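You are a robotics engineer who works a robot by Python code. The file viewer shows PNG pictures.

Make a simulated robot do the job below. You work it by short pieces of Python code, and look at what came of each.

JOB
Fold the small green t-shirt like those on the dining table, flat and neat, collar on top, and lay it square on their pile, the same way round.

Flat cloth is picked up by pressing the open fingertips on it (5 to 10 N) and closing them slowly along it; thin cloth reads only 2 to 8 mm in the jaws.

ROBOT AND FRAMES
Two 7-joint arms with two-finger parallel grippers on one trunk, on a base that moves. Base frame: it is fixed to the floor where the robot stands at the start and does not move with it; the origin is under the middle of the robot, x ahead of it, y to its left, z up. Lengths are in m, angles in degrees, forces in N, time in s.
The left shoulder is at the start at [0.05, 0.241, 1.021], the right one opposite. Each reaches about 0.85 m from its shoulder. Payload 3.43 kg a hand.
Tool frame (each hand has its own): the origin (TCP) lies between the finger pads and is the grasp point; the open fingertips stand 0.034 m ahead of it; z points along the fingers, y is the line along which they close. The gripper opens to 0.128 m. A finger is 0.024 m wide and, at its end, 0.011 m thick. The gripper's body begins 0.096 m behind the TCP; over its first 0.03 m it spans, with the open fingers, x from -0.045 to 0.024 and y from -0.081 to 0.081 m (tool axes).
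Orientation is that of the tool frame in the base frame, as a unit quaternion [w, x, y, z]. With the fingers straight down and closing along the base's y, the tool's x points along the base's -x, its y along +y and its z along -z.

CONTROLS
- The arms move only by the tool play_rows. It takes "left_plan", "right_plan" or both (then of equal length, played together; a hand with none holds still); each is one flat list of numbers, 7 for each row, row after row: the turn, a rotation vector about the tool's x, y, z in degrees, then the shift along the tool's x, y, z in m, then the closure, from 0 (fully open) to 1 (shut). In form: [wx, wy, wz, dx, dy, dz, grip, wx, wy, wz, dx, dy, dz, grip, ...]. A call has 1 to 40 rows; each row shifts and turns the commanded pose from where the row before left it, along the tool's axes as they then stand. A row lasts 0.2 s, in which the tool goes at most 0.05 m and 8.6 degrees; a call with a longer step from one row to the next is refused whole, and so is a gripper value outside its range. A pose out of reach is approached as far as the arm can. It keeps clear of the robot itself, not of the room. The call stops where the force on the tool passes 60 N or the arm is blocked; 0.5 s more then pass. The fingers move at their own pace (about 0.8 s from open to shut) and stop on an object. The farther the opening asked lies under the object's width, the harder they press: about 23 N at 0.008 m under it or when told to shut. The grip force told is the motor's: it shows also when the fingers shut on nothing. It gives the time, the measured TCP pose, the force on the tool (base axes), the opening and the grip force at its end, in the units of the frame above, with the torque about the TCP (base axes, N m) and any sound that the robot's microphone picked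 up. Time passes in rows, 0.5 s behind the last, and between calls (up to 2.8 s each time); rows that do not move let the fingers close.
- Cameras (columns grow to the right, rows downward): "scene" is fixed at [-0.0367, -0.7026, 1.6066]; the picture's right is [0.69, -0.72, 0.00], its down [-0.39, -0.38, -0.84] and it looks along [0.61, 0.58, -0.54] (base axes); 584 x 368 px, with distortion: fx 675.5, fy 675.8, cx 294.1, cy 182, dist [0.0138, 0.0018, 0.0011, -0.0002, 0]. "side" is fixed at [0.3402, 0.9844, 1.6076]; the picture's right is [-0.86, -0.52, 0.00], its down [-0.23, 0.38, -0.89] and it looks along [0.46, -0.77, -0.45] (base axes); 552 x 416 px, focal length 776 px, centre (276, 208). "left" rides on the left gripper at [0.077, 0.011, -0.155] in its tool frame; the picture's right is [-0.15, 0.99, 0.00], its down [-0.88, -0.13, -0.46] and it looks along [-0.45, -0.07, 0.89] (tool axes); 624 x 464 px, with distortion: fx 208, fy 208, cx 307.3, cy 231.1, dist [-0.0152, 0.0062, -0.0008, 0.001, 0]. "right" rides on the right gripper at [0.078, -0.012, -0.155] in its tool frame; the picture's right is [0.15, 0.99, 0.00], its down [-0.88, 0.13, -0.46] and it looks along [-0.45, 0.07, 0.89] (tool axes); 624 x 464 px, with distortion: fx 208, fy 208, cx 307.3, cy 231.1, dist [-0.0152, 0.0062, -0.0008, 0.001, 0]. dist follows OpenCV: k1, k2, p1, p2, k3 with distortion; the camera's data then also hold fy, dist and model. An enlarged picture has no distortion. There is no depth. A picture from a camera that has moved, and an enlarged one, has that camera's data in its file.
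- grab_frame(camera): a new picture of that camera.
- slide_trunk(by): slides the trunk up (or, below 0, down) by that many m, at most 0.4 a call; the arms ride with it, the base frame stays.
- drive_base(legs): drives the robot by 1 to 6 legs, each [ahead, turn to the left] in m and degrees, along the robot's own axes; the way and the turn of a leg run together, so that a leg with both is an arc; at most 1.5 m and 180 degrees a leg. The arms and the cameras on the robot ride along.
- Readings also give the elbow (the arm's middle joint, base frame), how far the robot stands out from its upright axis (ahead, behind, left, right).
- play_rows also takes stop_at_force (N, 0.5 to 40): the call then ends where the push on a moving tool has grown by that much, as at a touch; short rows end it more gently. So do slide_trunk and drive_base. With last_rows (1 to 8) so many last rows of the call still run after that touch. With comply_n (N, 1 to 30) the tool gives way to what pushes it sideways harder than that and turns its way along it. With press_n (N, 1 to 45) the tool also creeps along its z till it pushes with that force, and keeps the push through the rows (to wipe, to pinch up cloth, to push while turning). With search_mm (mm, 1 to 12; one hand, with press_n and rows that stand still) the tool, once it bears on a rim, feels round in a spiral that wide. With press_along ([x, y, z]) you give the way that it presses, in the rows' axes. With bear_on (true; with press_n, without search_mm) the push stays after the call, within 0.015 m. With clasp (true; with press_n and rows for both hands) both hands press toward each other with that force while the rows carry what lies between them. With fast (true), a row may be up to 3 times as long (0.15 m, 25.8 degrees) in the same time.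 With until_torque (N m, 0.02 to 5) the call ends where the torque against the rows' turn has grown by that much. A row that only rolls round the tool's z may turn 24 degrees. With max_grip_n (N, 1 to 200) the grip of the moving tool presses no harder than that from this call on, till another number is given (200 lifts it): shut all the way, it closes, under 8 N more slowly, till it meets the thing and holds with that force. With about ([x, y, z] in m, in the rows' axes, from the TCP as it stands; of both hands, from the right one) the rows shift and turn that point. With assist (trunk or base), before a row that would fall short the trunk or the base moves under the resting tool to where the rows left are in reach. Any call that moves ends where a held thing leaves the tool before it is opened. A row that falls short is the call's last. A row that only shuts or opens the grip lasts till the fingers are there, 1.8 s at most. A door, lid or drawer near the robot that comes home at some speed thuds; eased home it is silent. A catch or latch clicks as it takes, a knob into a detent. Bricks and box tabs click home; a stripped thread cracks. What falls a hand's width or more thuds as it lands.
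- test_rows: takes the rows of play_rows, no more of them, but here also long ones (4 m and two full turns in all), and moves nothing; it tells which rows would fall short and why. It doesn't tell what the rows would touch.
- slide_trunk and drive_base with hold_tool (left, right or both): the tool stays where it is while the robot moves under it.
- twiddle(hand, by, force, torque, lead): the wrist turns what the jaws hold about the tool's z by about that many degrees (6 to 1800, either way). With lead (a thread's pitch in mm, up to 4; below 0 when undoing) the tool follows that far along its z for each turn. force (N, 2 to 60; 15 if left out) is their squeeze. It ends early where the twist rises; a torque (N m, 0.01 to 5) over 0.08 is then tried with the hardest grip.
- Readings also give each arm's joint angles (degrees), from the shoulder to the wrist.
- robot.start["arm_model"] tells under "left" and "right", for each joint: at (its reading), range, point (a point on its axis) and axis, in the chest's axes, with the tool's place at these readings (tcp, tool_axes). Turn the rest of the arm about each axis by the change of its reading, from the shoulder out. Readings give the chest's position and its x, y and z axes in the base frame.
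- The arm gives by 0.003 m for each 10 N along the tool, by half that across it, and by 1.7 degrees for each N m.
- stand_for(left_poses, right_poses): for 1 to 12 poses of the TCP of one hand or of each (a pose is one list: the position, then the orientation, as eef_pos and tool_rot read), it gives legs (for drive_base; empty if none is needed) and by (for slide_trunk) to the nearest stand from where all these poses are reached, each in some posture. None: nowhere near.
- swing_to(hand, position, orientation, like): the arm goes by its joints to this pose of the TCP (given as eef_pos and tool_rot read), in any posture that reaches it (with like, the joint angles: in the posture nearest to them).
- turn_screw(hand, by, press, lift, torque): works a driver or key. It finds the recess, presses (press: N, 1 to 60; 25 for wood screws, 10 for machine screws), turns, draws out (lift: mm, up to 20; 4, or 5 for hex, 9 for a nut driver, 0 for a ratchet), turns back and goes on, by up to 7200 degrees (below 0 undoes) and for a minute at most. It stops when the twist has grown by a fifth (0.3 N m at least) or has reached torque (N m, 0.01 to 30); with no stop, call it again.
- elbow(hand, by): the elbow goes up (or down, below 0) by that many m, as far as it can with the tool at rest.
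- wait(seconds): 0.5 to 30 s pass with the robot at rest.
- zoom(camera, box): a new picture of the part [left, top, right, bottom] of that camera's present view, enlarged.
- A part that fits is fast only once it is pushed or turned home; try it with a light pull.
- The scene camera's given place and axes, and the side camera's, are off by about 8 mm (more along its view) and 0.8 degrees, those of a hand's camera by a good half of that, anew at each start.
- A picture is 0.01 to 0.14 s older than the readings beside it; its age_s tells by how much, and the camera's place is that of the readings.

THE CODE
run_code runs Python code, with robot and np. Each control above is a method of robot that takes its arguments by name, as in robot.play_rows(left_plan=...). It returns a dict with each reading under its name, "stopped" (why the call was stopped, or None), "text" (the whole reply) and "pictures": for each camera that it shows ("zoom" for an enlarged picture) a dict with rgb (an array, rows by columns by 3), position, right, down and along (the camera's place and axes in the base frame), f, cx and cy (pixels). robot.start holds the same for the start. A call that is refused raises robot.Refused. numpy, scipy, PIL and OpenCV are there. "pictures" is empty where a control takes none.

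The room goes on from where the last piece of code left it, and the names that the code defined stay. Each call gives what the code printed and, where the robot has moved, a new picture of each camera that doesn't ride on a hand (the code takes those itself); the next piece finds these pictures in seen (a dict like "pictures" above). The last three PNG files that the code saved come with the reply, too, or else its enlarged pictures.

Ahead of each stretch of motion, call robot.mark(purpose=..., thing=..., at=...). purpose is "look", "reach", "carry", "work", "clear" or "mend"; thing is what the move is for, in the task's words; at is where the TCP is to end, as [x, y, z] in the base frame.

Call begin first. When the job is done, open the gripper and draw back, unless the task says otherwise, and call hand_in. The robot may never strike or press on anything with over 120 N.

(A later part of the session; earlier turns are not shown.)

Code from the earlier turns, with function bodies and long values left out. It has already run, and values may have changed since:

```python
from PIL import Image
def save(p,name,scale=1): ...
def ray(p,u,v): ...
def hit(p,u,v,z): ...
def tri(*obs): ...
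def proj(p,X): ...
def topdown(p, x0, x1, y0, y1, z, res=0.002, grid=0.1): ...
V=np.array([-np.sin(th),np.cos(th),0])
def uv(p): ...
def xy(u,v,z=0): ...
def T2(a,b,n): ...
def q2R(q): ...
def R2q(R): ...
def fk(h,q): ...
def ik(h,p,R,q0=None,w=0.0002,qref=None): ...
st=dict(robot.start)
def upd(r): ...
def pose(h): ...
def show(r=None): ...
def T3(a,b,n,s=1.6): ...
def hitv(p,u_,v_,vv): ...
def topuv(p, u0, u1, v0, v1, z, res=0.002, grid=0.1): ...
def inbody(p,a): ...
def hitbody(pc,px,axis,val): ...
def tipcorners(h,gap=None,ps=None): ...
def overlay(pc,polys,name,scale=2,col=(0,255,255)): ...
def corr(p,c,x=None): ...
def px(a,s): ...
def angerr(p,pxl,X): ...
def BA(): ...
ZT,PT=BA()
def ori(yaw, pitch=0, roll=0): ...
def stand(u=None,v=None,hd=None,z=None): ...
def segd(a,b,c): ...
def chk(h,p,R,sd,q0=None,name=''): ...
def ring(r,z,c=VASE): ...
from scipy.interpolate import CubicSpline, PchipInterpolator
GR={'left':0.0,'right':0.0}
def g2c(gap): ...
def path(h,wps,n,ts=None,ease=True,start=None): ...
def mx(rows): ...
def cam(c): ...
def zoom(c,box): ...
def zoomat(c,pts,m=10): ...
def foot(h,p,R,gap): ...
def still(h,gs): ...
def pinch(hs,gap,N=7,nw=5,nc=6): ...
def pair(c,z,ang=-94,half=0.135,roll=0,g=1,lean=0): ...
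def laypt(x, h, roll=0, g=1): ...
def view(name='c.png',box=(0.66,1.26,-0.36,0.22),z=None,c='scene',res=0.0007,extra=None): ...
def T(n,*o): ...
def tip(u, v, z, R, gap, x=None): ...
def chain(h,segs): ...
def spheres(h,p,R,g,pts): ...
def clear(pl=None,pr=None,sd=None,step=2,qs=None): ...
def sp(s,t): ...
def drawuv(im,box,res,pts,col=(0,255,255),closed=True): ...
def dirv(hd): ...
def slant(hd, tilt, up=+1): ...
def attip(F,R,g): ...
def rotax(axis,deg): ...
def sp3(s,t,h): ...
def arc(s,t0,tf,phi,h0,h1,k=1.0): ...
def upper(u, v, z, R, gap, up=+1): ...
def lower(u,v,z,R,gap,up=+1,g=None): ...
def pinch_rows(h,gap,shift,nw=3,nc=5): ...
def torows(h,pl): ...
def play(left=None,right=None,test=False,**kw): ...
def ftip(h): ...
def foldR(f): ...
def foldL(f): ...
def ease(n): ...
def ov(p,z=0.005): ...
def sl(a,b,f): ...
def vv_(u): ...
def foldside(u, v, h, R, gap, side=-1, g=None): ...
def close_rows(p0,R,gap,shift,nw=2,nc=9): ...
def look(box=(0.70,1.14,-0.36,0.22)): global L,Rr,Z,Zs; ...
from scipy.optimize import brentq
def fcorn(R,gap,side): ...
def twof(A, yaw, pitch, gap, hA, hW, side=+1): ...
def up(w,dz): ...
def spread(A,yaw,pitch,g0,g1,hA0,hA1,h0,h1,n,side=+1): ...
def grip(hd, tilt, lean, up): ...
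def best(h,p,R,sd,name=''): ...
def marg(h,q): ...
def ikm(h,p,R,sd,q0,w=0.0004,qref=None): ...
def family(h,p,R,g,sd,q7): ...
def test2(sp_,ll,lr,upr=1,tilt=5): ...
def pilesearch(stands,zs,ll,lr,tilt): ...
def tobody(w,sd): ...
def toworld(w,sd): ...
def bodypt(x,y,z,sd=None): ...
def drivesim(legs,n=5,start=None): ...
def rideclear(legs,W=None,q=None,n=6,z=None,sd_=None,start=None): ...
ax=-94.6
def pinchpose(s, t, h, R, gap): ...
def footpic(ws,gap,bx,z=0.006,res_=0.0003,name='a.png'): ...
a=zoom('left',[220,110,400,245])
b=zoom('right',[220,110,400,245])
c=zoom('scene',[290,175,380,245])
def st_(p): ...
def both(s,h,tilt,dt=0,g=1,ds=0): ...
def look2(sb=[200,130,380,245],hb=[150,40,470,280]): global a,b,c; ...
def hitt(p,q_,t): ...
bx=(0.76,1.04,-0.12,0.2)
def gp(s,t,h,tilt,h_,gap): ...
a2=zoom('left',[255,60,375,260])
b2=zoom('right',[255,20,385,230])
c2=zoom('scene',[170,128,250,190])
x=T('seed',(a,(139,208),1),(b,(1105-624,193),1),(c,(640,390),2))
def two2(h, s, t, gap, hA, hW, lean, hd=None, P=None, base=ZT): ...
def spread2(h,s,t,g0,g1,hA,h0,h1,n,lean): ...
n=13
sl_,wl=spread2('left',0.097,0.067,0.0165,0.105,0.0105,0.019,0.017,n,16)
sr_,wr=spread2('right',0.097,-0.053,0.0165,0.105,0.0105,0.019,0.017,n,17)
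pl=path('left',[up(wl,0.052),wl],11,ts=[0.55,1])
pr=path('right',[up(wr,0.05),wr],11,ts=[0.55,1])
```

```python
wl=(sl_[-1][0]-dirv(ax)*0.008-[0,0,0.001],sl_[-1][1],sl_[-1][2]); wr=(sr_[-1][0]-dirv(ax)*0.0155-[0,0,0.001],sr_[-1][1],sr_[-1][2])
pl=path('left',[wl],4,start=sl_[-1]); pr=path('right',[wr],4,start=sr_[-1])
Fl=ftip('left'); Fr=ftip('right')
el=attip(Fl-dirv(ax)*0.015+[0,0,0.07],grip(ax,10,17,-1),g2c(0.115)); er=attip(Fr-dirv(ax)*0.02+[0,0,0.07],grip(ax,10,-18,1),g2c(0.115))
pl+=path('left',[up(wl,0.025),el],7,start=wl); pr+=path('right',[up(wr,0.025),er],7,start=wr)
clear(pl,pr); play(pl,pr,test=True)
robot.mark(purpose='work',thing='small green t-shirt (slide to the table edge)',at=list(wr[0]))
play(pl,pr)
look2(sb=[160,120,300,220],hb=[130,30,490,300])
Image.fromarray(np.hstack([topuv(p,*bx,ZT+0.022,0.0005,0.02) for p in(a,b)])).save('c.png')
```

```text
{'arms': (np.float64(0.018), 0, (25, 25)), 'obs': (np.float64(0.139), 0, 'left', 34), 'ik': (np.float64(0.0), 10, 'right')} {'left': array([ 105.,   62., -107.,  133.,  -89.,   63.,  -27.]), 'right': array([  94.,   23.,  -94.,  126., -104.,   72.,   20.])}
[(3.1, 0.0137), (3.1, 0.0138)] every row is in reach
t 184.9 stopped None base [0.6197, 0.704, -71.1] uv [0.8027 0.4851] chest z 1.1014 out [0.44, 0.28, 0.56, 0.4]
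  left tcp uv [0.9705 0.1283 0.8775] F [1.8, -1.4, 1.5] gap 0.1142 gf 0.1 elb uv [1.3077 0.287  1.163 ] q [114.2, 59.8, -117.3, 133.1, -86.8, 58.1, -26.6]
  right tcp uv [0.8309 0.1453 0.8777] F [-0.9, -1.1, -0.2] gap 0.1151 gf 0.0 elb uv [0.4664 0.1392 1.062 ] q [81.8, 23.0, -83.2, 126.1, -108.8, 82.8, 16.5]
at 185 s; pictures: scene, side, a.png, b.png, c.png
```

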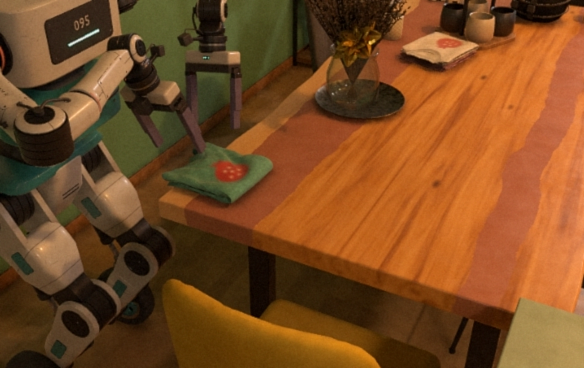

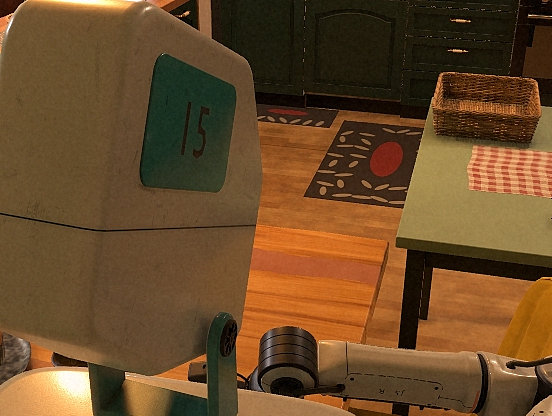

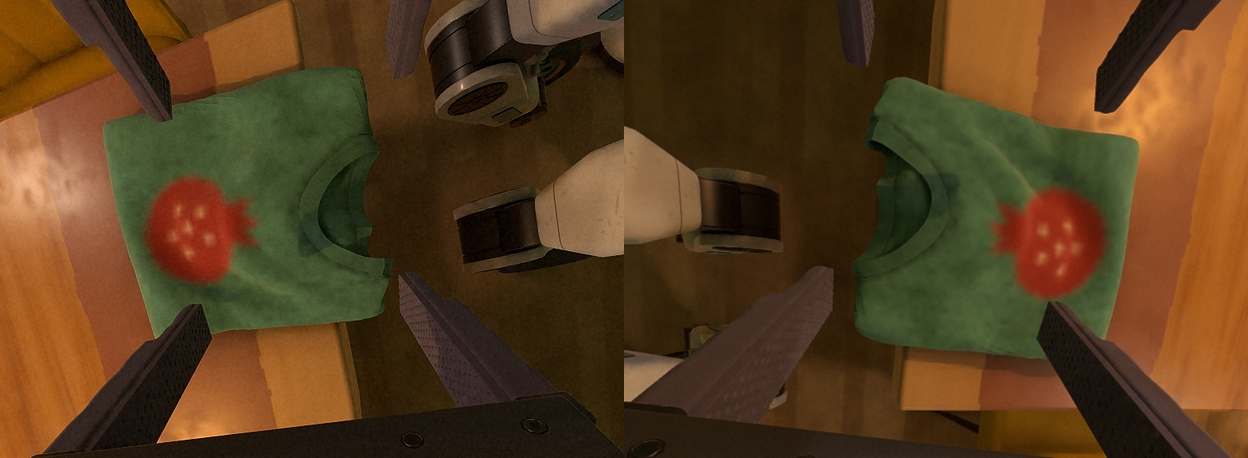

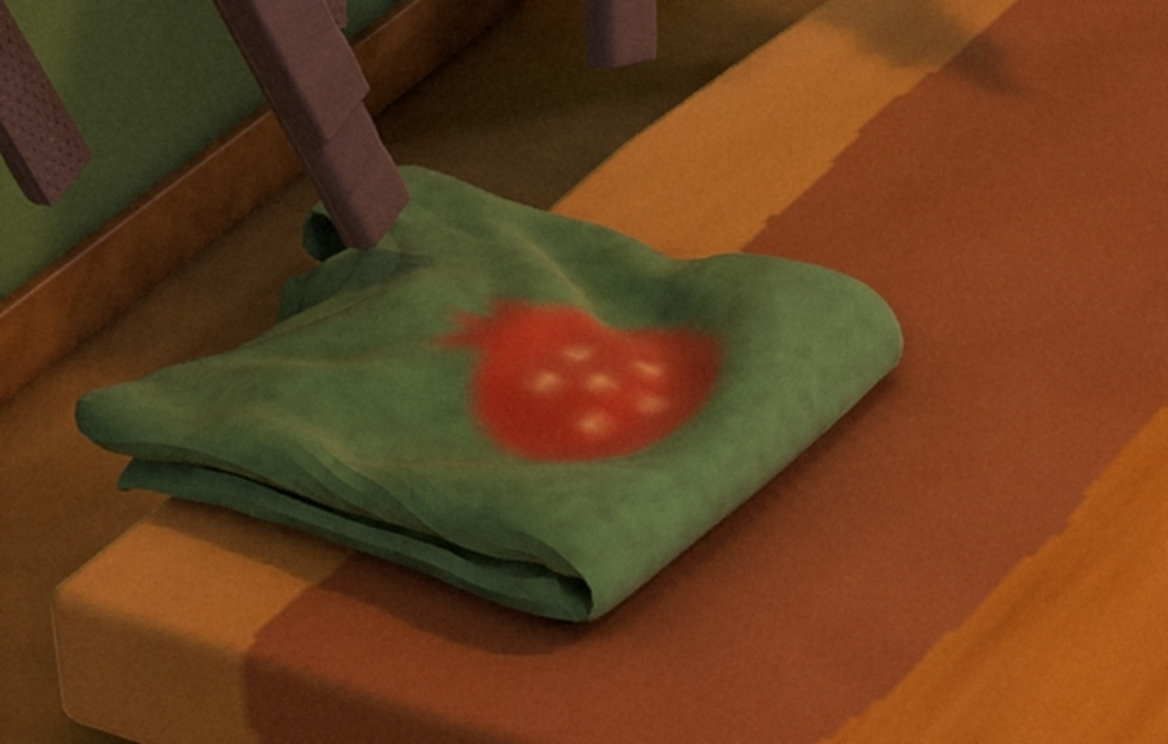

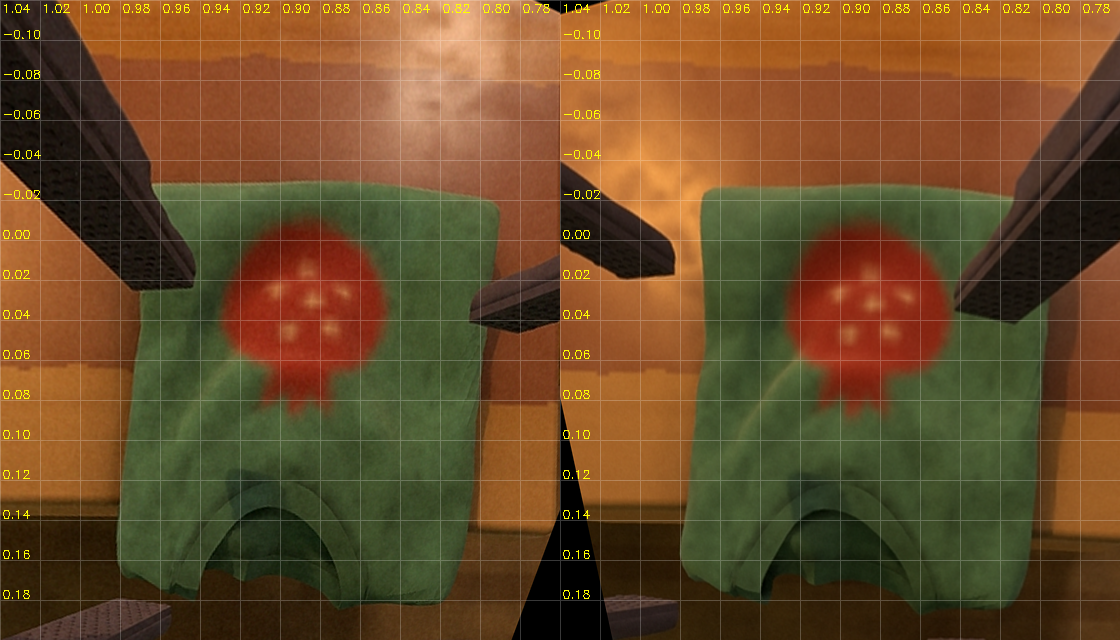

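```python
legs=[[-0.02,-43],[-0.15,0],[-0.025,36]]
rideclear(legs)
Apre,Bpre=a,b
robot.mark(purpose='reach',thing='small green t-shirt (folded, collar end)',at=list(xy(0.90,0.29,0.88)))
r=robot.drive_base(legs=legs); upd(r); show()
L=cam('left'); Rr=cam('right')
Image.fromarray(np.hstack([L['rgb'],Rr['rgb']])).resize((1872,696),Image.LANCZOS).save('h.png')
```

```text
end [  0.919   0.638 -95.6  ] obs (np.float64(0.094), 34, np.float64(0.469)) wall 0.262
t 190.7 stopped stopped in leg 1: the robot was blocked (the scanner: something stands in the base's way); the commanded pose is now the measured one base [0.6185, 0.7172, -95.1] uv [0.8055 0.498 ] chest z 1.1015 out [0.44, 0.28, 0.56, 0.4]
  left tcp uv [0.8137 0.1022 0.8774] F [1.4, -2.3, 0.4] gap 0.1142 gf 0.0 elb uv [1.1861 0.1104 1.163 ] q [114.2, 59.7, -117.2, 133.0, -86.7, 58.2, -26.6]
  right tcp uv [0.6931 0.1741 0.8776] F [-0.9, -2.0, -0.3] gap 0.1151 gf 0.0 elb uv [0.357  0.3142 1.062 ] q [81.7, 23.0, -83.2, 126.1, -108.7, 82.8, 16.5]
at 191 s; pictures: scene, side, h.png
```

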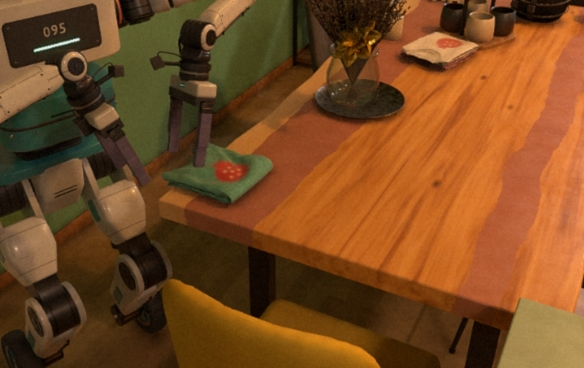

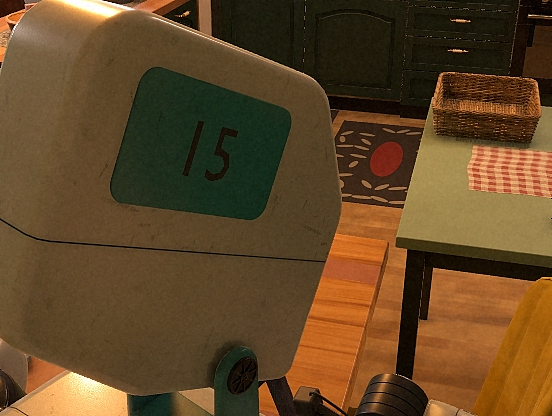

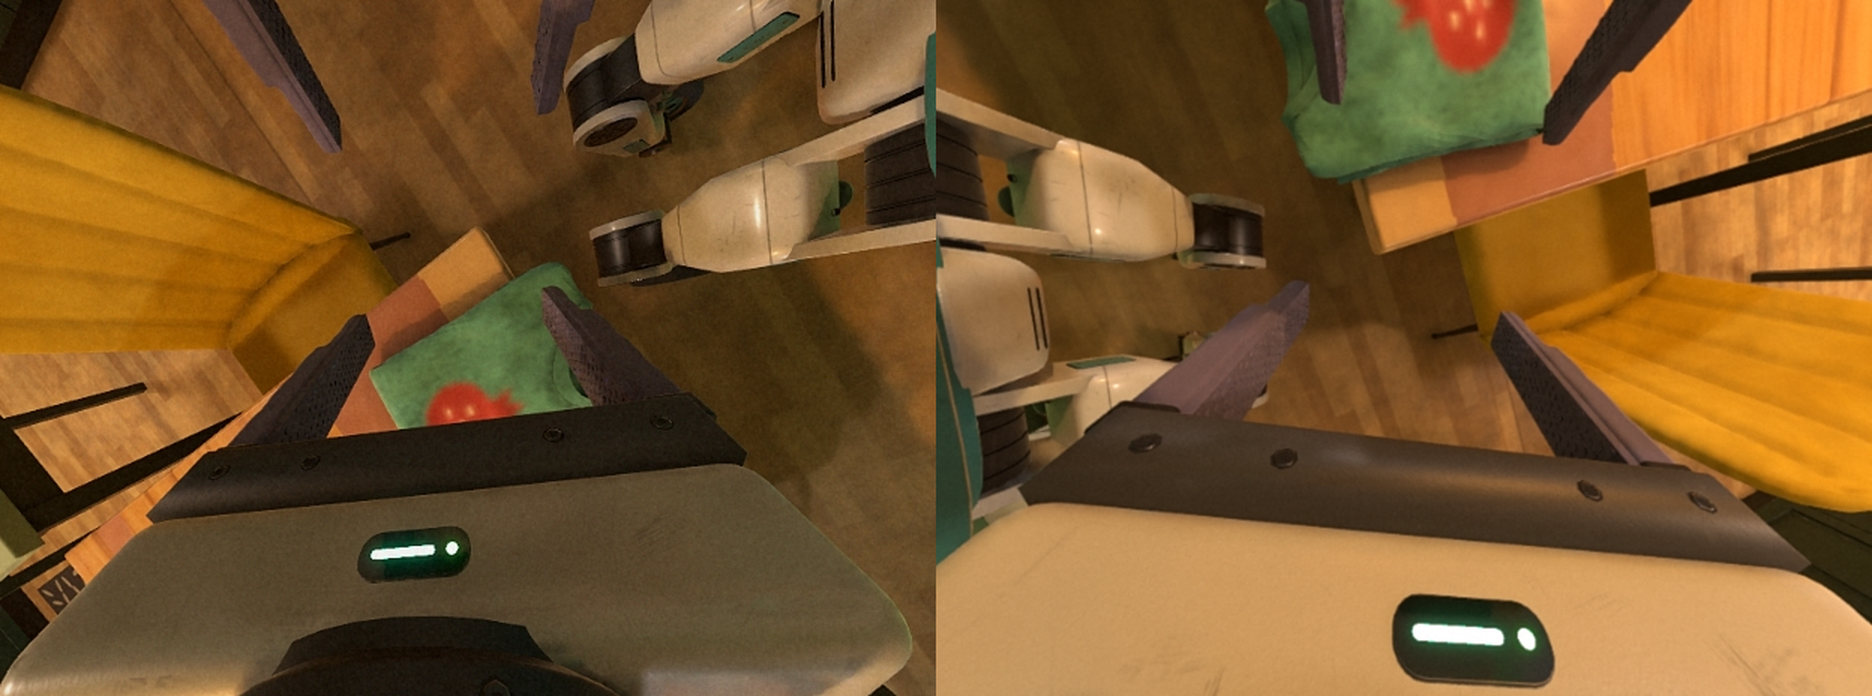

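```python
legs=[[0,-31],[-0.135,0],[-0.06,47.5]]
rideclear(legs)
print([ (round(np.hypot(u_-0.52,v_-0.83)-0.12,3),round(np.hypot(u_-0.53,v_-0.66),3)) for u_,v_,_ in drivesim(legs,3)])
robot.mark(purpose='reach',thing='small green t-shirt (folded, collar end)',at=list(xy(0.91,0.28,0.88)))
r=robot.drive_base(legs=legs); upd(r); show()
L=cam('left'); Rr=cam('right')
Image.fromarray(np.hstack([L['rgb'],Rr['rgb']])).resize((1872,696),Image.LANCZOS).save('h.png')
```

```text
end [  0.943   0.629 -96.1  ] obs (np.float64(0.094), 34, np.float64(0.3)) wall 0.257
[(np.float64(0.318), np.float64(0.32)), (np.float64(0.318), np.float64(0.32)), (np.float64(0.318), np.float64(0.32)), (np.float64(0.318), np.float64(0.32)), (np.float64(0.324), np.float64(0.34)), (np.float64(0.334), np.float64(0.365)), (np.float64(0.348), np.float64(0.393)), (np.float64(0.353), np.float64(0.404)), (np.float64(0.353), np.float64(0.412)), (np.float64(0.349), np.float64(0.414))]
t 195.7 stopped None base [0.709, 0.8814, -78.5] uv [0.9412 0.6274] chest z 1.1014 out [0.44, 0.28, 0.56, 0.4]
  left tcp uv [1.0639 0.2524 0.8777] F [2.1, -0.8, 1.6] gap 0.1142 gf 0.1 elb uv [1.4182 0.3676 1.163 ] q [114.1, 59.8, -117.1, 133.1, -86.7, 58.2, -26.6]
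  right tcp uv [0.9274 0.2863 0.8777] F [-0.3, -1.0, -1.2] gap 0.1151 gf 0.1 elb uv [0.5659 0.3249 1.062 ] q [81.7, 23.0, -83.2, 126.1, -108.7, 82.9, 16.5]
at 196 s; pictures: scene, side, h.png
```

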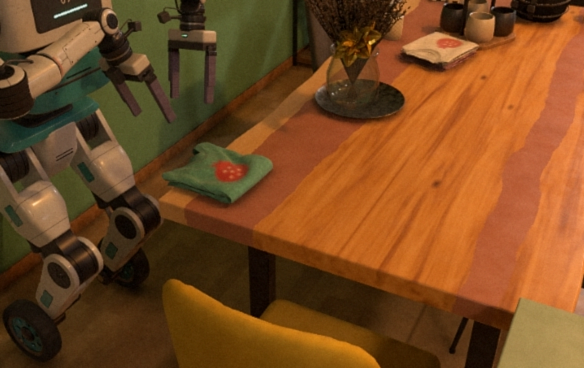

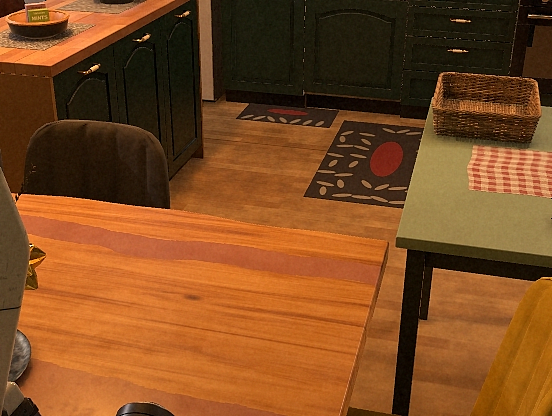

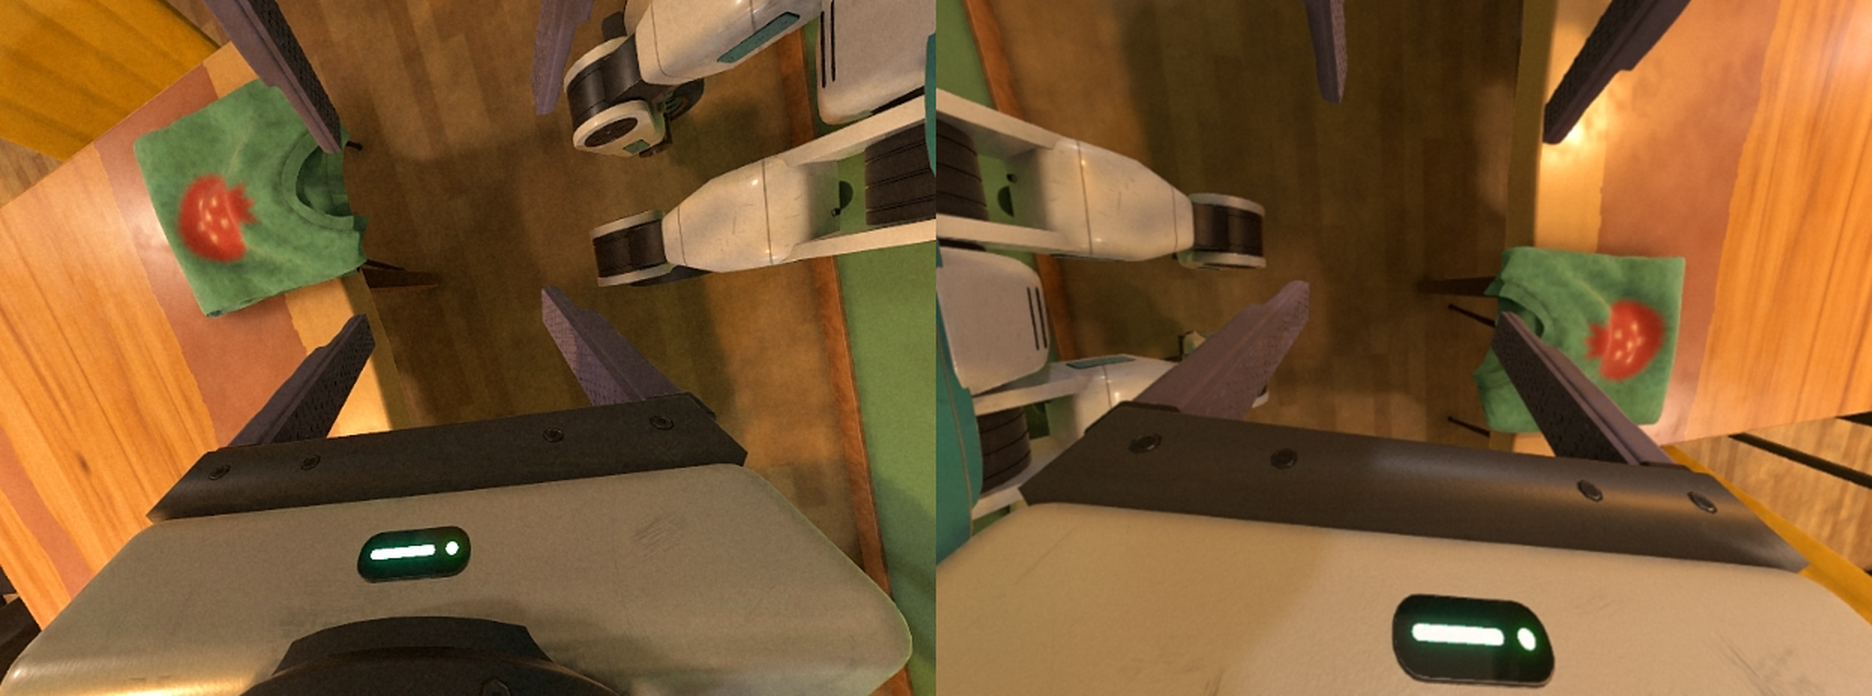

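```python
AX2=-96.0
def lowp(h,u_,v_,hh,gap,tilt,lean=18,g=None,hd=None):
    upv=-1 if h=='left' else 1; R=grip(AX2 if hd is None else hd,tilt,lean if h=='left' else -lean,upv)
    return lower(u_,v_,ZT+hh,R,gap,upv,g)
UL,UR=0.957,0.834; VL,VR=0.127,0.140
u0,v0,hd0=drivesim([])[0]
q0s={h:np.array(st[h+'_joint angles']) for h in('left','right')}
cur={h:(*pose(h),GR[h]) for h in('left','right')}
for z in(1.10,1.03,0.98):
  for tilt in(42,48):
    sd=stand(u0,v0,hd0,z); dz=z-st['chest position'][2]
    W={}
    for h,u_,v_ in(('left',UL,VL),('right',UR,VR)):
        W[h]=chain(h,[]) or path(h,[lowp(h,u_+0.006,v_+0.07,-0.05,0.126,tilt),lowp(h,u_,v_+0.008,-0.052,0.126,tilt),lowp(h,u_,v_+0.008,0.005,0.012,tilt)],18,ts=[0.55,0.75,1],start=up(cur[h],dz))
    print(z,tilt); clear(W['left'][:14],W['right'][:14],sd,qs=q0s); clear(W['left'],W['right'],sd,qs=q0s)
a=zoomat('left',[xy(u_,v_,ZT) for u_ in(0.76,1.03) for v_ in(0.08,0.2)],2); b=zoomat('right',[xy(u_,v_,ZT) for u_ in(0.76,1.03) for v_ in(0.08,0.2)],2)
Image.fromarray(np.clip(np.hstack([a['rgb'],b['rgb']])*1.5,0,255).astype(np.uint8)).save('a.png')
```

```text
1.1 42
{'arms': (np.float64(0.026), 0, (25, 25)), 'obs': (np.float64(0.162), 12, 'left', 34), 'ik': (np.float64(0.0), 13, 'right')} {'left': array([  80.,   40., -110.,  115., -157.,   51.,    8.]), 'right': array([  80.,   37., -110.,  115., -157.,   52.,    9.])}
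{'arms': (np.float64(0.026), 0, (25, 25)), 'obs': (np.float64(0.162), 12, 'left', 34), 'ik': (np.float64(0.0), 17, 'right')} {'left': array([  80.,   42., -109.,  125., -159.,   58.,   11.]), 'right': array([  81.,   40., -110.,  124., -159.,   59.,   12.])}
1.1 48
{'arms': (np.float64(0.026), 0, (25, 25)), 'obs': (np.float64(0.179), 6, 'left', 34), 'ik': (np.float64(0.0058), 10, 'right')} {'left': array([  53.,   42.,  -80.,  117., -161.,   59.,  -14.]), 'right': array([  63.,   41.,  -91.,  117., -161.,   58.,   -5.])}
{'arms': (np.float64(0.026), 0, (25, 25)), 'obs': (np.float64(0.179), 6, 'left', 34), 'ik': (np.float64(0.0058), 10, 'right')} {'left': array([  60.,   45.,  -89.,  125., -161.,   63.,   -6.]), 'right': array([  74.,   41., -103.,  125., -161.,   63.,    6.])}
1.03 42
{'arms': (np.float64(0.026), 0, (25, 25)), 'obs': (np.float64(0.164), 12, 'left', 34), 'ik': (np.float64(0.0), 13, 'right')} {'left': array([  89.,   42., -107.,  121., -145.,   55.,    4.]), 'right': array([  88.,   40., -106.,  120., -145.,   56.,    4.])}
{'arms': (np.float64(0.026), 0, (25, 25)), 'obs': (np.float64(0.164), 12, 'left', 34), 'ik': (np.float64(0.0), 17, 'right')} {'left': array([  90.,   44., -106.,  130., -145.,   61.,    7.]), 'right': array([  90.,   42., -105.,  129., -145.,   63.,    8.])}
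1.03 48
{'arms': (np.float64(0.026), 0, (25, 25)), 'obs': (np.float64(0.167), 12, 'left', 34), 'ik': (np.float64(0.0), 13, 'right')} {'left': array([  87.,   42., -109.,  125., -157.,   58.,   10.]), 'right': array([  87.,   40., -109.,  124., -156.,   59.,   11.])}
{'arms': (np.float64(0.026), 0, (25, 25)), 'obs': (np.float64(0.167), 12, 'left', 34), 'ik': (np.float64(0.0), 17, 'right')} {'left': array([  88.,   44., -109.,  133., -157.,   64.,   12.]), 'right': array([  89.,   41., -109.,  132., -157.,   65.,   14.])}
0.98 42
{'arms': (np.float64(0.026), 0, (25, 25)), 'obs': (np.float64(0.171), 12, 'left', 34), 'ik': (np.float64(0.0), 13, 'right')} {'left': array([  96.,   43., -105.,  123., -135.,   57.,    0.]), 'right': array([  94.,   41., -102.,  122., -135.,   59.,   -0.])}
{'arms': (np.float64(0.026), 0, (25, 25)), 'obs': (np.float64(0.171), 12, 'left', 34), 'ik': (np.float64(0.0), 17, 'right')} {'left': array([  97.,   45., -103.,  132., -135.,   63.,    4.]), 'right': array([  96.,   42., -101.,  131., -135.,   65.,    5.])}
0.98 48
{'arms': (np.float64(0.026), 0, (25, 25)), 'obs': (np.float64(0.174), 12, 'left', 34), 'ik': (np.float64(0.0007), 6, 'left')} {'left': array([  94.,   43., -106.,  127., -147.,   60.,    6.]), 'right': array([  93.,   41., -104.,  127., -147.,   61.,    6.])}
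{'arms': (np.float64(0.026), 0, (25, 25)), 'obs': (np.float64(0.174), 12, 'left', 34), 'ik': (np.float64(0.0007), 6, 'left')} {'left': array([  95.,   45., -105.,  135., -146.,   66.,    9.]), 'right': array([  95.,   42., -104.,  134., -146.,   67.,   10.])}
at 196 s; pictures: a.png
```

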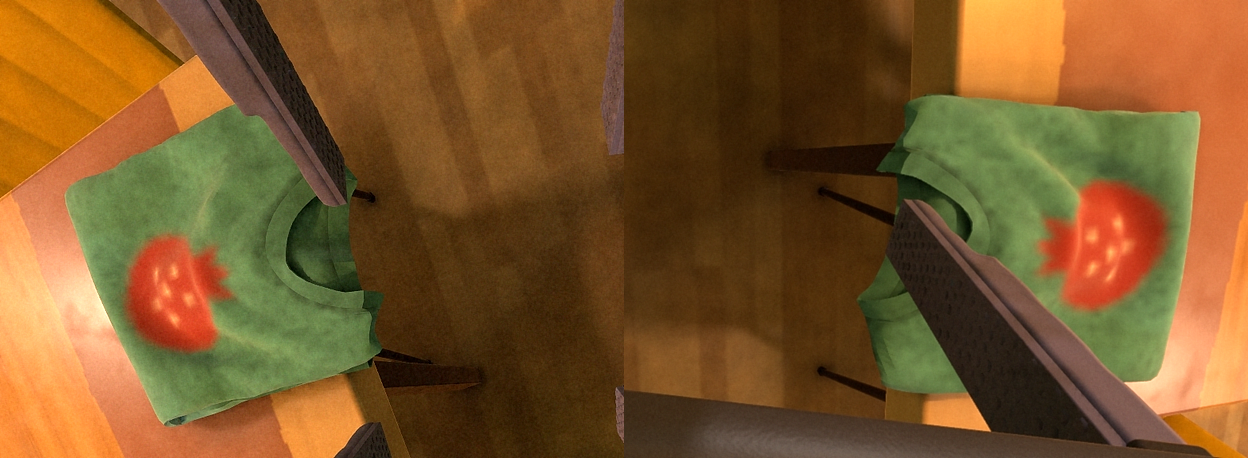

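```python
robot.mark(purpose='reach',thing='small green t-shirt (folded, collar end)',at=list(lowp('right',UR+0.008,VR+0.08,-0.045,0.126,46)[0]))
r=robot.slide_trunk(by=-0.08); upd(r); show()
pl=path('left',[lowp('left',UL+0.008,VL+0.08,-0.045,0.126,46)],10); pr=path('right',[lowp('right',UR+0.008,VR+0.08,-0.045,0.126,46)],10)
clear(pl,pr); play(pl,pr,test=True)
for h,pp in(('left',pl),('right',pr)):
    print([uv(w[0]+fcorn(w[1],0.128*(1-w[2]),-1 if h=='left' else 1).mean(0)).round(3).tolist() for w in pp[::3]])
```

```text
t 197.3 stopped None base [0.7091, 0.8816, -78.5] uv [0.9414 0.6276] chest z 1.0222 out [0.43, 0.28, 0.56, 0.4]
  left tcp uv [1.0644 0.2527 0.7983] F [0.9, -2.6, 2.5] gap 0.1142 gf 0.0 elb uv [1.4182 0.3676 1.083 ] q [113.8, 59.8, -116.8, 133.1, -86.8, 58.4, -26.5]
  right tcp uv [0.9281 0.2867 0.7985] F [-0.4, -2.0, -1.4] gap 0.1151 gf 0.2 elb uv [0.5659 0.3249 0.982 ] q [81.6, 23.0, -83.0, 126.2, -108.8, 83.0, 16.5]
{'arms': (np.float64(0.027), 0, (25, 25)), 'obs': (np.float64(0.174), 9, 'left', 34), 'ik': (np.float64(0.0), 9, 'right')} {'left': array([  88.,   44., -109.,  138., -156.,   68.,   14.]), 'right': array([  87.,   42., -108.,  137., -156.,   69.,   15.])}
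[(4.5, 0.0142), (4.5, 0.0164)] every row is in reach
[[1.036, 0.184, 0.778], [1.008, 0.158, 0.787], [0.977, 0.132, 0.799], [0.956, 0.117, 0.807]]
[[0.919, 0.213, 0.779], [0.89, 0.182, 0.788], [0.856, 0.15, 0.799], [0.833, 0.13, 0.807]]
at 197 s; pictures: scene, side
```

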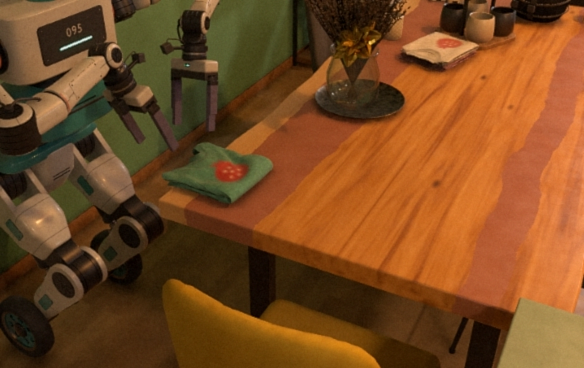

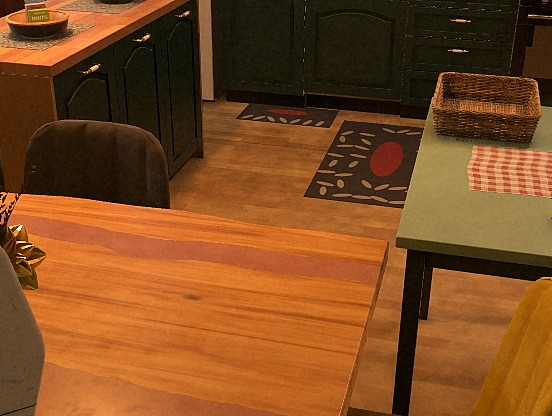

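```python
def upp(h,u_,v_,hh,gap,tilt,lean=18,hd=None):
    upv=-1 if h=='left' else 1; R=grip(AX2 if hd is None else hd,tilt,lean if h=='left' else -lean,upv)
    return upper(u_,v_,ZT+hh,R,gap,upv)
pl=path('left',[upp('left',UL+0.045,0.175,0.052,0.122,27),lowp('left',UL+0.008,VL+0.075,-0.042,0.126,46)],10,ts=[0.42,1]); pr=path('right',[upp('right',UR+0.055,0.2,0.052,0.122,27),lowp('right',UR+0.008,VR+0.075,-0.042,0.126,46)],10,ts=[0.42,1])
clear(pl,pr); play(pl,pr,test=True)
for h,pp in(('left',pl),('right',pr)):
    print([uv(w[0]+fcorn(w[1],0.128*(1-w[2]),-1 if h=='left' else 1).mean(0)).round(3).tolist() for w in pp[::2]])
play(pl,pr)
a=zoom('left',[130,30,490,330]); b=zoom('right',[130,30,490,330]); c=zoom('scene',[130,120,280,215])
Image.fromarray(np.clip(np.hstack([a['rgb'],b['rgb']])*1.4,0,255).astype(np.uint8)).save('a.png'); save(c,'b.png',2)
```

```text
{'arms': (np.float64(0.025), 2, (25, 25)), 'obs': (np.float64(0.171), 9, 'left', 34), 'ik': (np.float64(0.0066), 4, 'left')} {'left': array([  90.,   43., -110.,  137., -155.,   67.,   14.]), 'right': array([  88.,   42., -108.,  136., -155.,   69.,   14.])}
[(5.1, 0.0168), (5.1, 0.0197)] every row is in reach
[[1.034, 0.188, 0.784], [1.015, 0.18, 0.802], [0.995, 0.166, 0.815], [0.975, 0.144, 0.818], [0.96, 0.121, 0.813]]
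[[0.919, 0.217, 0.784], [0.902, 0.207, 0.802], [0.881, 0.19, 0.815], [0.858, 0.163, 0.818], [0.839, 0.135, 0.813]]
t 199.8 stopped None base [0.7091, 0.8816, -78.5] uv [0.9414 0.6276] chest z 1.0216 out [0.52, 0.28, 0.5, 0.5]
  left tcp uv [0.9735 0.1803 0.7837] F [0.2, -1.3, 4.5] gap 0.125 gf 0.0 elb uv [1.3404 0.2904 1.048 ] q [98.3, 40.7, -118.2, 136.8, -155.2, 63.9, 21.2]
  right tcp uv [0.8287 0.1954 0.7839] F [0.7, -1.8, -2.5] gap 0.125 gf 0.1 elb uv [0.475  0.3923 0.969 ] q [77.9, 43.7, -97.4, 136.3, -155.0, 71.9, 6.3]
at 200 s; pictures: scene, side, a.png, b.png
```

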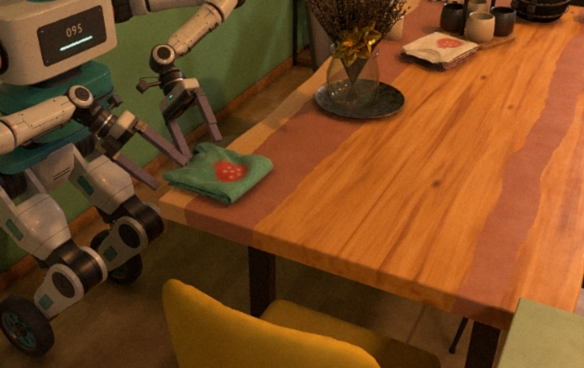

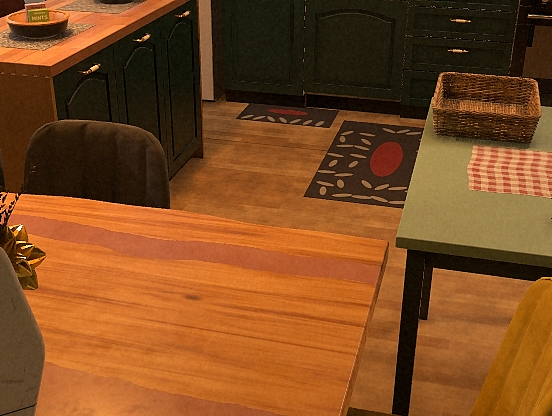

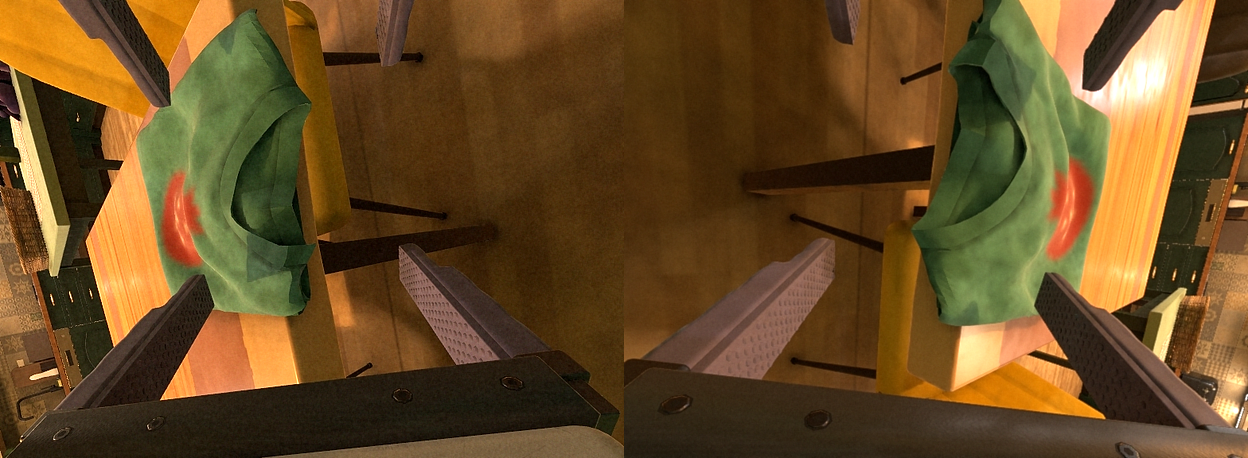

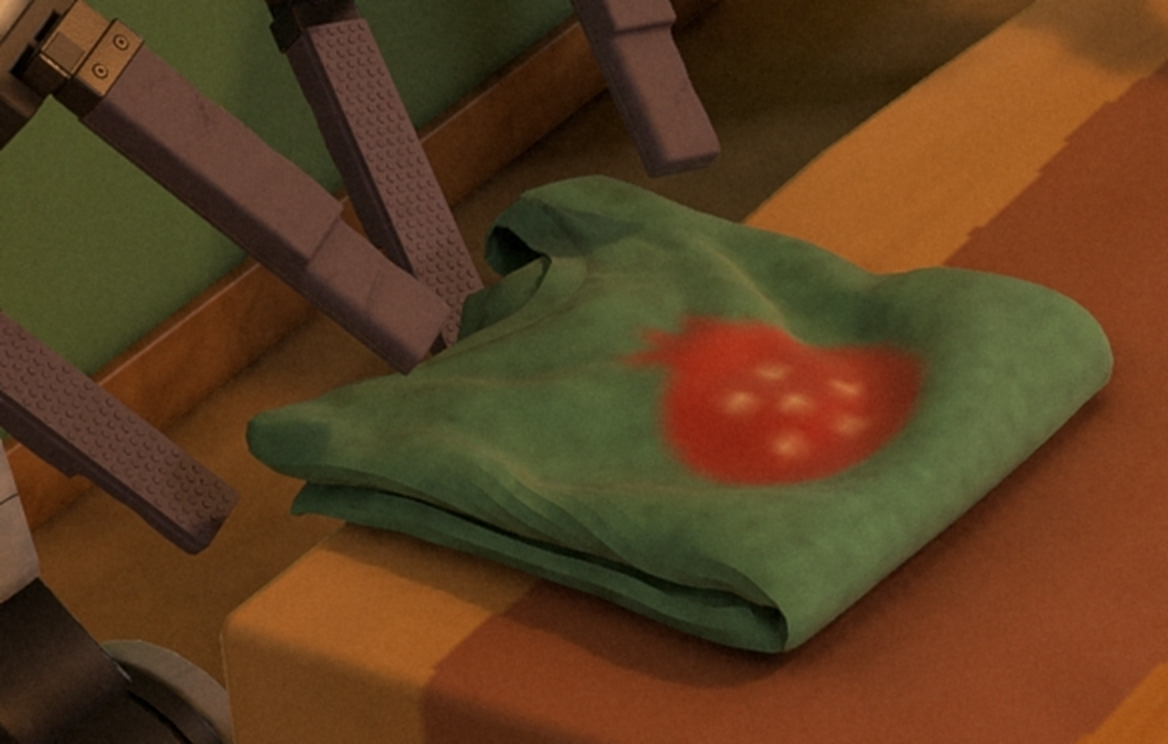

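```python
def TT(n,*o):
    x,e=tri(*[(p,*px(q,s)) for p,q,s in o]); print(n,uv(x)[:2],'h %.3f'%(x[2]-ZT),e); return x
TT('neckN',(a,(312,104),1),(b,(914-624,233),1))
TT('neckF',(a,(317,246),1),(b,(949-624,66),1))
TT('shN',(a,(255,11),1),(b,(941-624,322),1),(c,(252,450),2))
TT('collarfront',(a,(231,205),1),(b,(1028-624,150),1))
print('hemN',uv(sp3(*hitt(c,px((292,514),2),-0.088))))
for n,p,q_ in[('topF',a,(290,335)),('topF2',a,(303,383)),('topN',b,(944-624,340)),('cornerN',b,(950-624,389)),('topF3',b,(973-624,15))]:
    print(n,uv(hit(p,*q_,ZT)))
for n,p,q_ in[('botF',a,(328,300)),('botF2',a,(338,378)),('botN',b,(910-624,330)),('botM',b,(934-624,150)),('botM2',a,(312,170)),('botF3',b,(945-624,20))]:
    print(n,uv(hit(p,*q_,ZT-0.05)),uv(hit(p,*q_,ZT-0.045)))
bx=(0.72,1.06,0.05,0.22)
Image.fromarray(np.vstack([np.hstack([topuv(p,*bx,ZT+z_,0.0005,0.02) for p in(a,b)]) for z_ in(0,0.02)])).save('c.png')
```

```text
neckN [0.859  0.1789] h -0.015 [0.001, 0.001]
neckF [0.9443 0.1756] h 0.001 [0.0003, 0.0003]
shN [0.8107 0.1767] h 0.012 [0.0018, 0.0018, 0.0008]
collarfront [0.9085 0.1422] h 0.034 [0.0008, 0.0008]
hemN [0.8084 0.1629 0.7537]
topF [1.0004 0.1265 0.7585]
topF2 [1.0375 0.1295 0.7585]
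topN [0.7899 0.1578 0.7585]
cornerN [0.7491 0.1456 0.7585]
topF3 [0.9756 0.157  0.7585]
botF [0.9834 0.1217 0.7085] [0.9829 0.127  0.7135]
botF2 [1.0538 0.1138 0.7085] [1.0514 0.1192 0.7135]
botN [0.7801 0.1403 0.7085] [0.7825 0.1453 0.7135]
botM [0.9201 0.126  0.7085] [0.9184 0.1314 0.7135]
botM2 [0.8786 0.1343 0.7085] [0.8809 0.1392 0.7135]
botF3 [1.0039 0.1238 0.7085] [0.9998 0.1293 0.7135]
at 200 s; pictures: c.png
```

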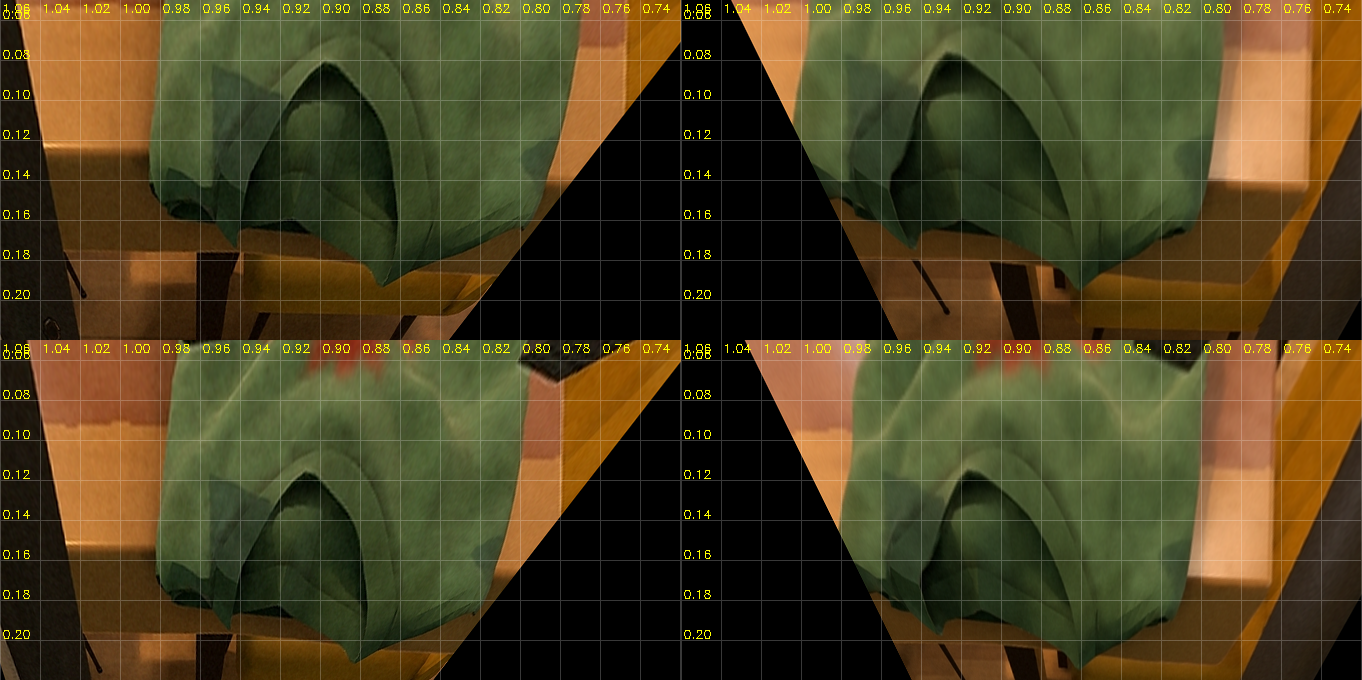

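```python
UL,UR=0.958,0.831; VL,VR=0.133,0.146
def seq(h,u_,v_):
    return path(h,[lowp(h,u_+0.004,v_+0.04,-0.052,0.126,46),lowp(h,u_,v_+0.003,-0.05,0.126,46),lowp(h,u_,v_,-0.036,0.12,46),lowp(h,u_,v_,-0.004,0.075,46)],14,ts=[0.22,0.52,0.66,1])
pl=seq('left',UL,VL); pr=seq('right',UR,VR)
clear(pl,pr); play(pl,pr,test=True)
for h,pp in(('left',pl),('right',pr)):
    print([round((w[0]+fcorn(w[1],0.128*(1-w[2]),-1 if h=='left' else 1))[:,2].min()-ZT,3) for w in pp])
    print([round(((w[0]+fcorn(w[1],0.128*(1-w[2]),1 if h=='left' else -1))@V).min(),3) for w in pp])
```

```text
{'arms': (np.float64(0.035), 0, (25, 25)), 'obs': (np.float64(0.162), 6, 'left', 34), 'ik': (np.float64(0.0), 13, 'right')} {'left': array([  95.,   43., -108.,  128., -147.,   59.,    8.]), 'right': array([  90.,   43., -103.,  128., -147.,   62.,    5.])}
[(0.1, 0.013), (0.1, 0.013)] every row is in reach
[np.float64(0.043), np.float64(0.039), np.float64(0.037), np.float64(0.036), np.float64(0.036), np.float64(0.037), np.float64(0.038), np.float64(0.042), np.float64(0.048), np.float64(0.049), np.float64(0.049), np.float64(0.049), np.float64(0.048), np.float64(0.047)]
[np.float64(0.193), np.float64(0.185), np.float64(0.176), np.float64(0.166), np.float64(0.154), np.float64(0.141), np.float64(0.133), np.float64(0.131), np.float64(0.129), np.float64(0.126), np.float64(0.126), np.float64(0.127), np.float64(0.128), np.float64(0.129)]
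[np.float64(0.043), np.float64(0.04), np.float64(0.037), np.float64(0.036), np.float64(0.036), np.float64(0.037), np.float64(0.038), np.float64(0.042), np.float64(0.048), np.float64(0.049), np.float64(0.049), np.float64(0.049), np.float64(0.048), np.float64(0.047)]
[np.float64(0.208), np.float64(0.2), np.float64(0.192), np.float64(0.182), np.float64(0.169), np.float64(0.156), np.float64(0.148), np.float64(0.146), np.float64(0.144), np.float64(0.142), np.float64(0.141), np.float64(0.142), np.float64(0.143), np.float64(0.145)]
at 200 s; pictures: scene, side
```

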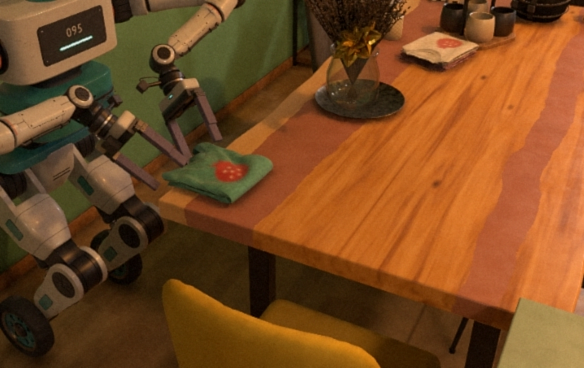

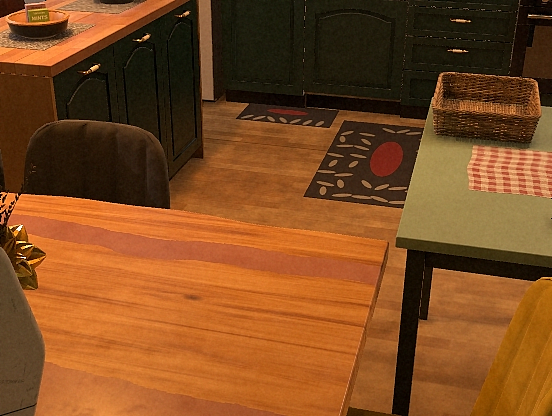

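```python
def lowpath(h,wps,ts,n,lean=18,hd=None,ease=True):
    x=np.arange(1,n+1)/n
    if ease: x=0.5*x+0.5*(3*x**2-2*x**3)
    Q=PchipInterpolator(ts,np.array(wps,float))(x)
    return [lowp(h,*q_[:5],lean=lean,hd=hd) for q_ in Q]
def seq(h,u_,v_,u0_,v0_):
    return lowpath(h,[(u0_,v0_,-0.042,0.126,46),(u_+0.004,v_+0.04,-0.052,0.126,46),(u_,v_+0.004,-0.05,0.126,46),(u_,v_,-0.036,0.122,46),(u_,v_,-0.002,0.075,46)],[0,0.22,0.5,0.64,1],14)
pl=seq('left',UL,VL,0.965,0.202); pr=seq('right',UR,VR,0.842,0.215)
for h,pp in(('left',pl),('right',pr)):
    print([float(round(((w[0]+fcorn(w[1],0.128*(1-w[2]),1 if h=='left' else -1))@V).min(),3)) for w in pp])
robot.mark(purpose='reach',thing='small green t-shirt (folded, collar end)',at=list(pr[-1][0]))
play(pl,pr)
def look3(hb=[170,40,450,290],sb=[140,125,260,205],gain=1.4):
    global a,b,c
    a=zoom('left',hb); b=zoom('right',hb); c=zoom('scene',sb)
    Image.fromarray(np.clip(np.hstack([a['rgb'],b['rgb']])*gain,0,255).astype(np.uint8)).save('a.png'); save(c,'b.png',2)
look3()
```

```text
[0.193, 0.185, 0.176, 0.166, 0.154, 0.141, 0.133, 0.13, 0.129, 0.129, 0.129, 0.129, 0.129, 0.129]
[0.208, 0.2, 0.192, 0.182, 0.169, 0.156, 0.149, 0.145, 0.145, 0.145, 0.145, 0.145, 0.145, 0.145]
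t 203.4 stopped None base [0.7091, 0.8816, -78.5] uv [0.9414 0.6276] chest z 1.0206 out [0.55, 0.28, 0.5, 0.5]
  left tcp uv [0.9676 0.1381 0.798 ] F [-2.1, 12.8, -8.3] gap 0.079 gf 9.1 elb uv [1.3391 0.2929 1.067 ] q [102.8, 40.5, -117.1, 128.5, -145.0, 54.7, 14.0]
  right tcp uv [0.8202 0.1445 0.8054] F [0.8, -0.6, -3.5] gap 0.0752 gf 0.5 elb uv [0.475  0.3892 0.991 ] q [83.2, 43.8, -95.5, 127.9, -146.3, 64.8, 0.0]
at 203 s; pictures: scene, side, a.png, b.png
```

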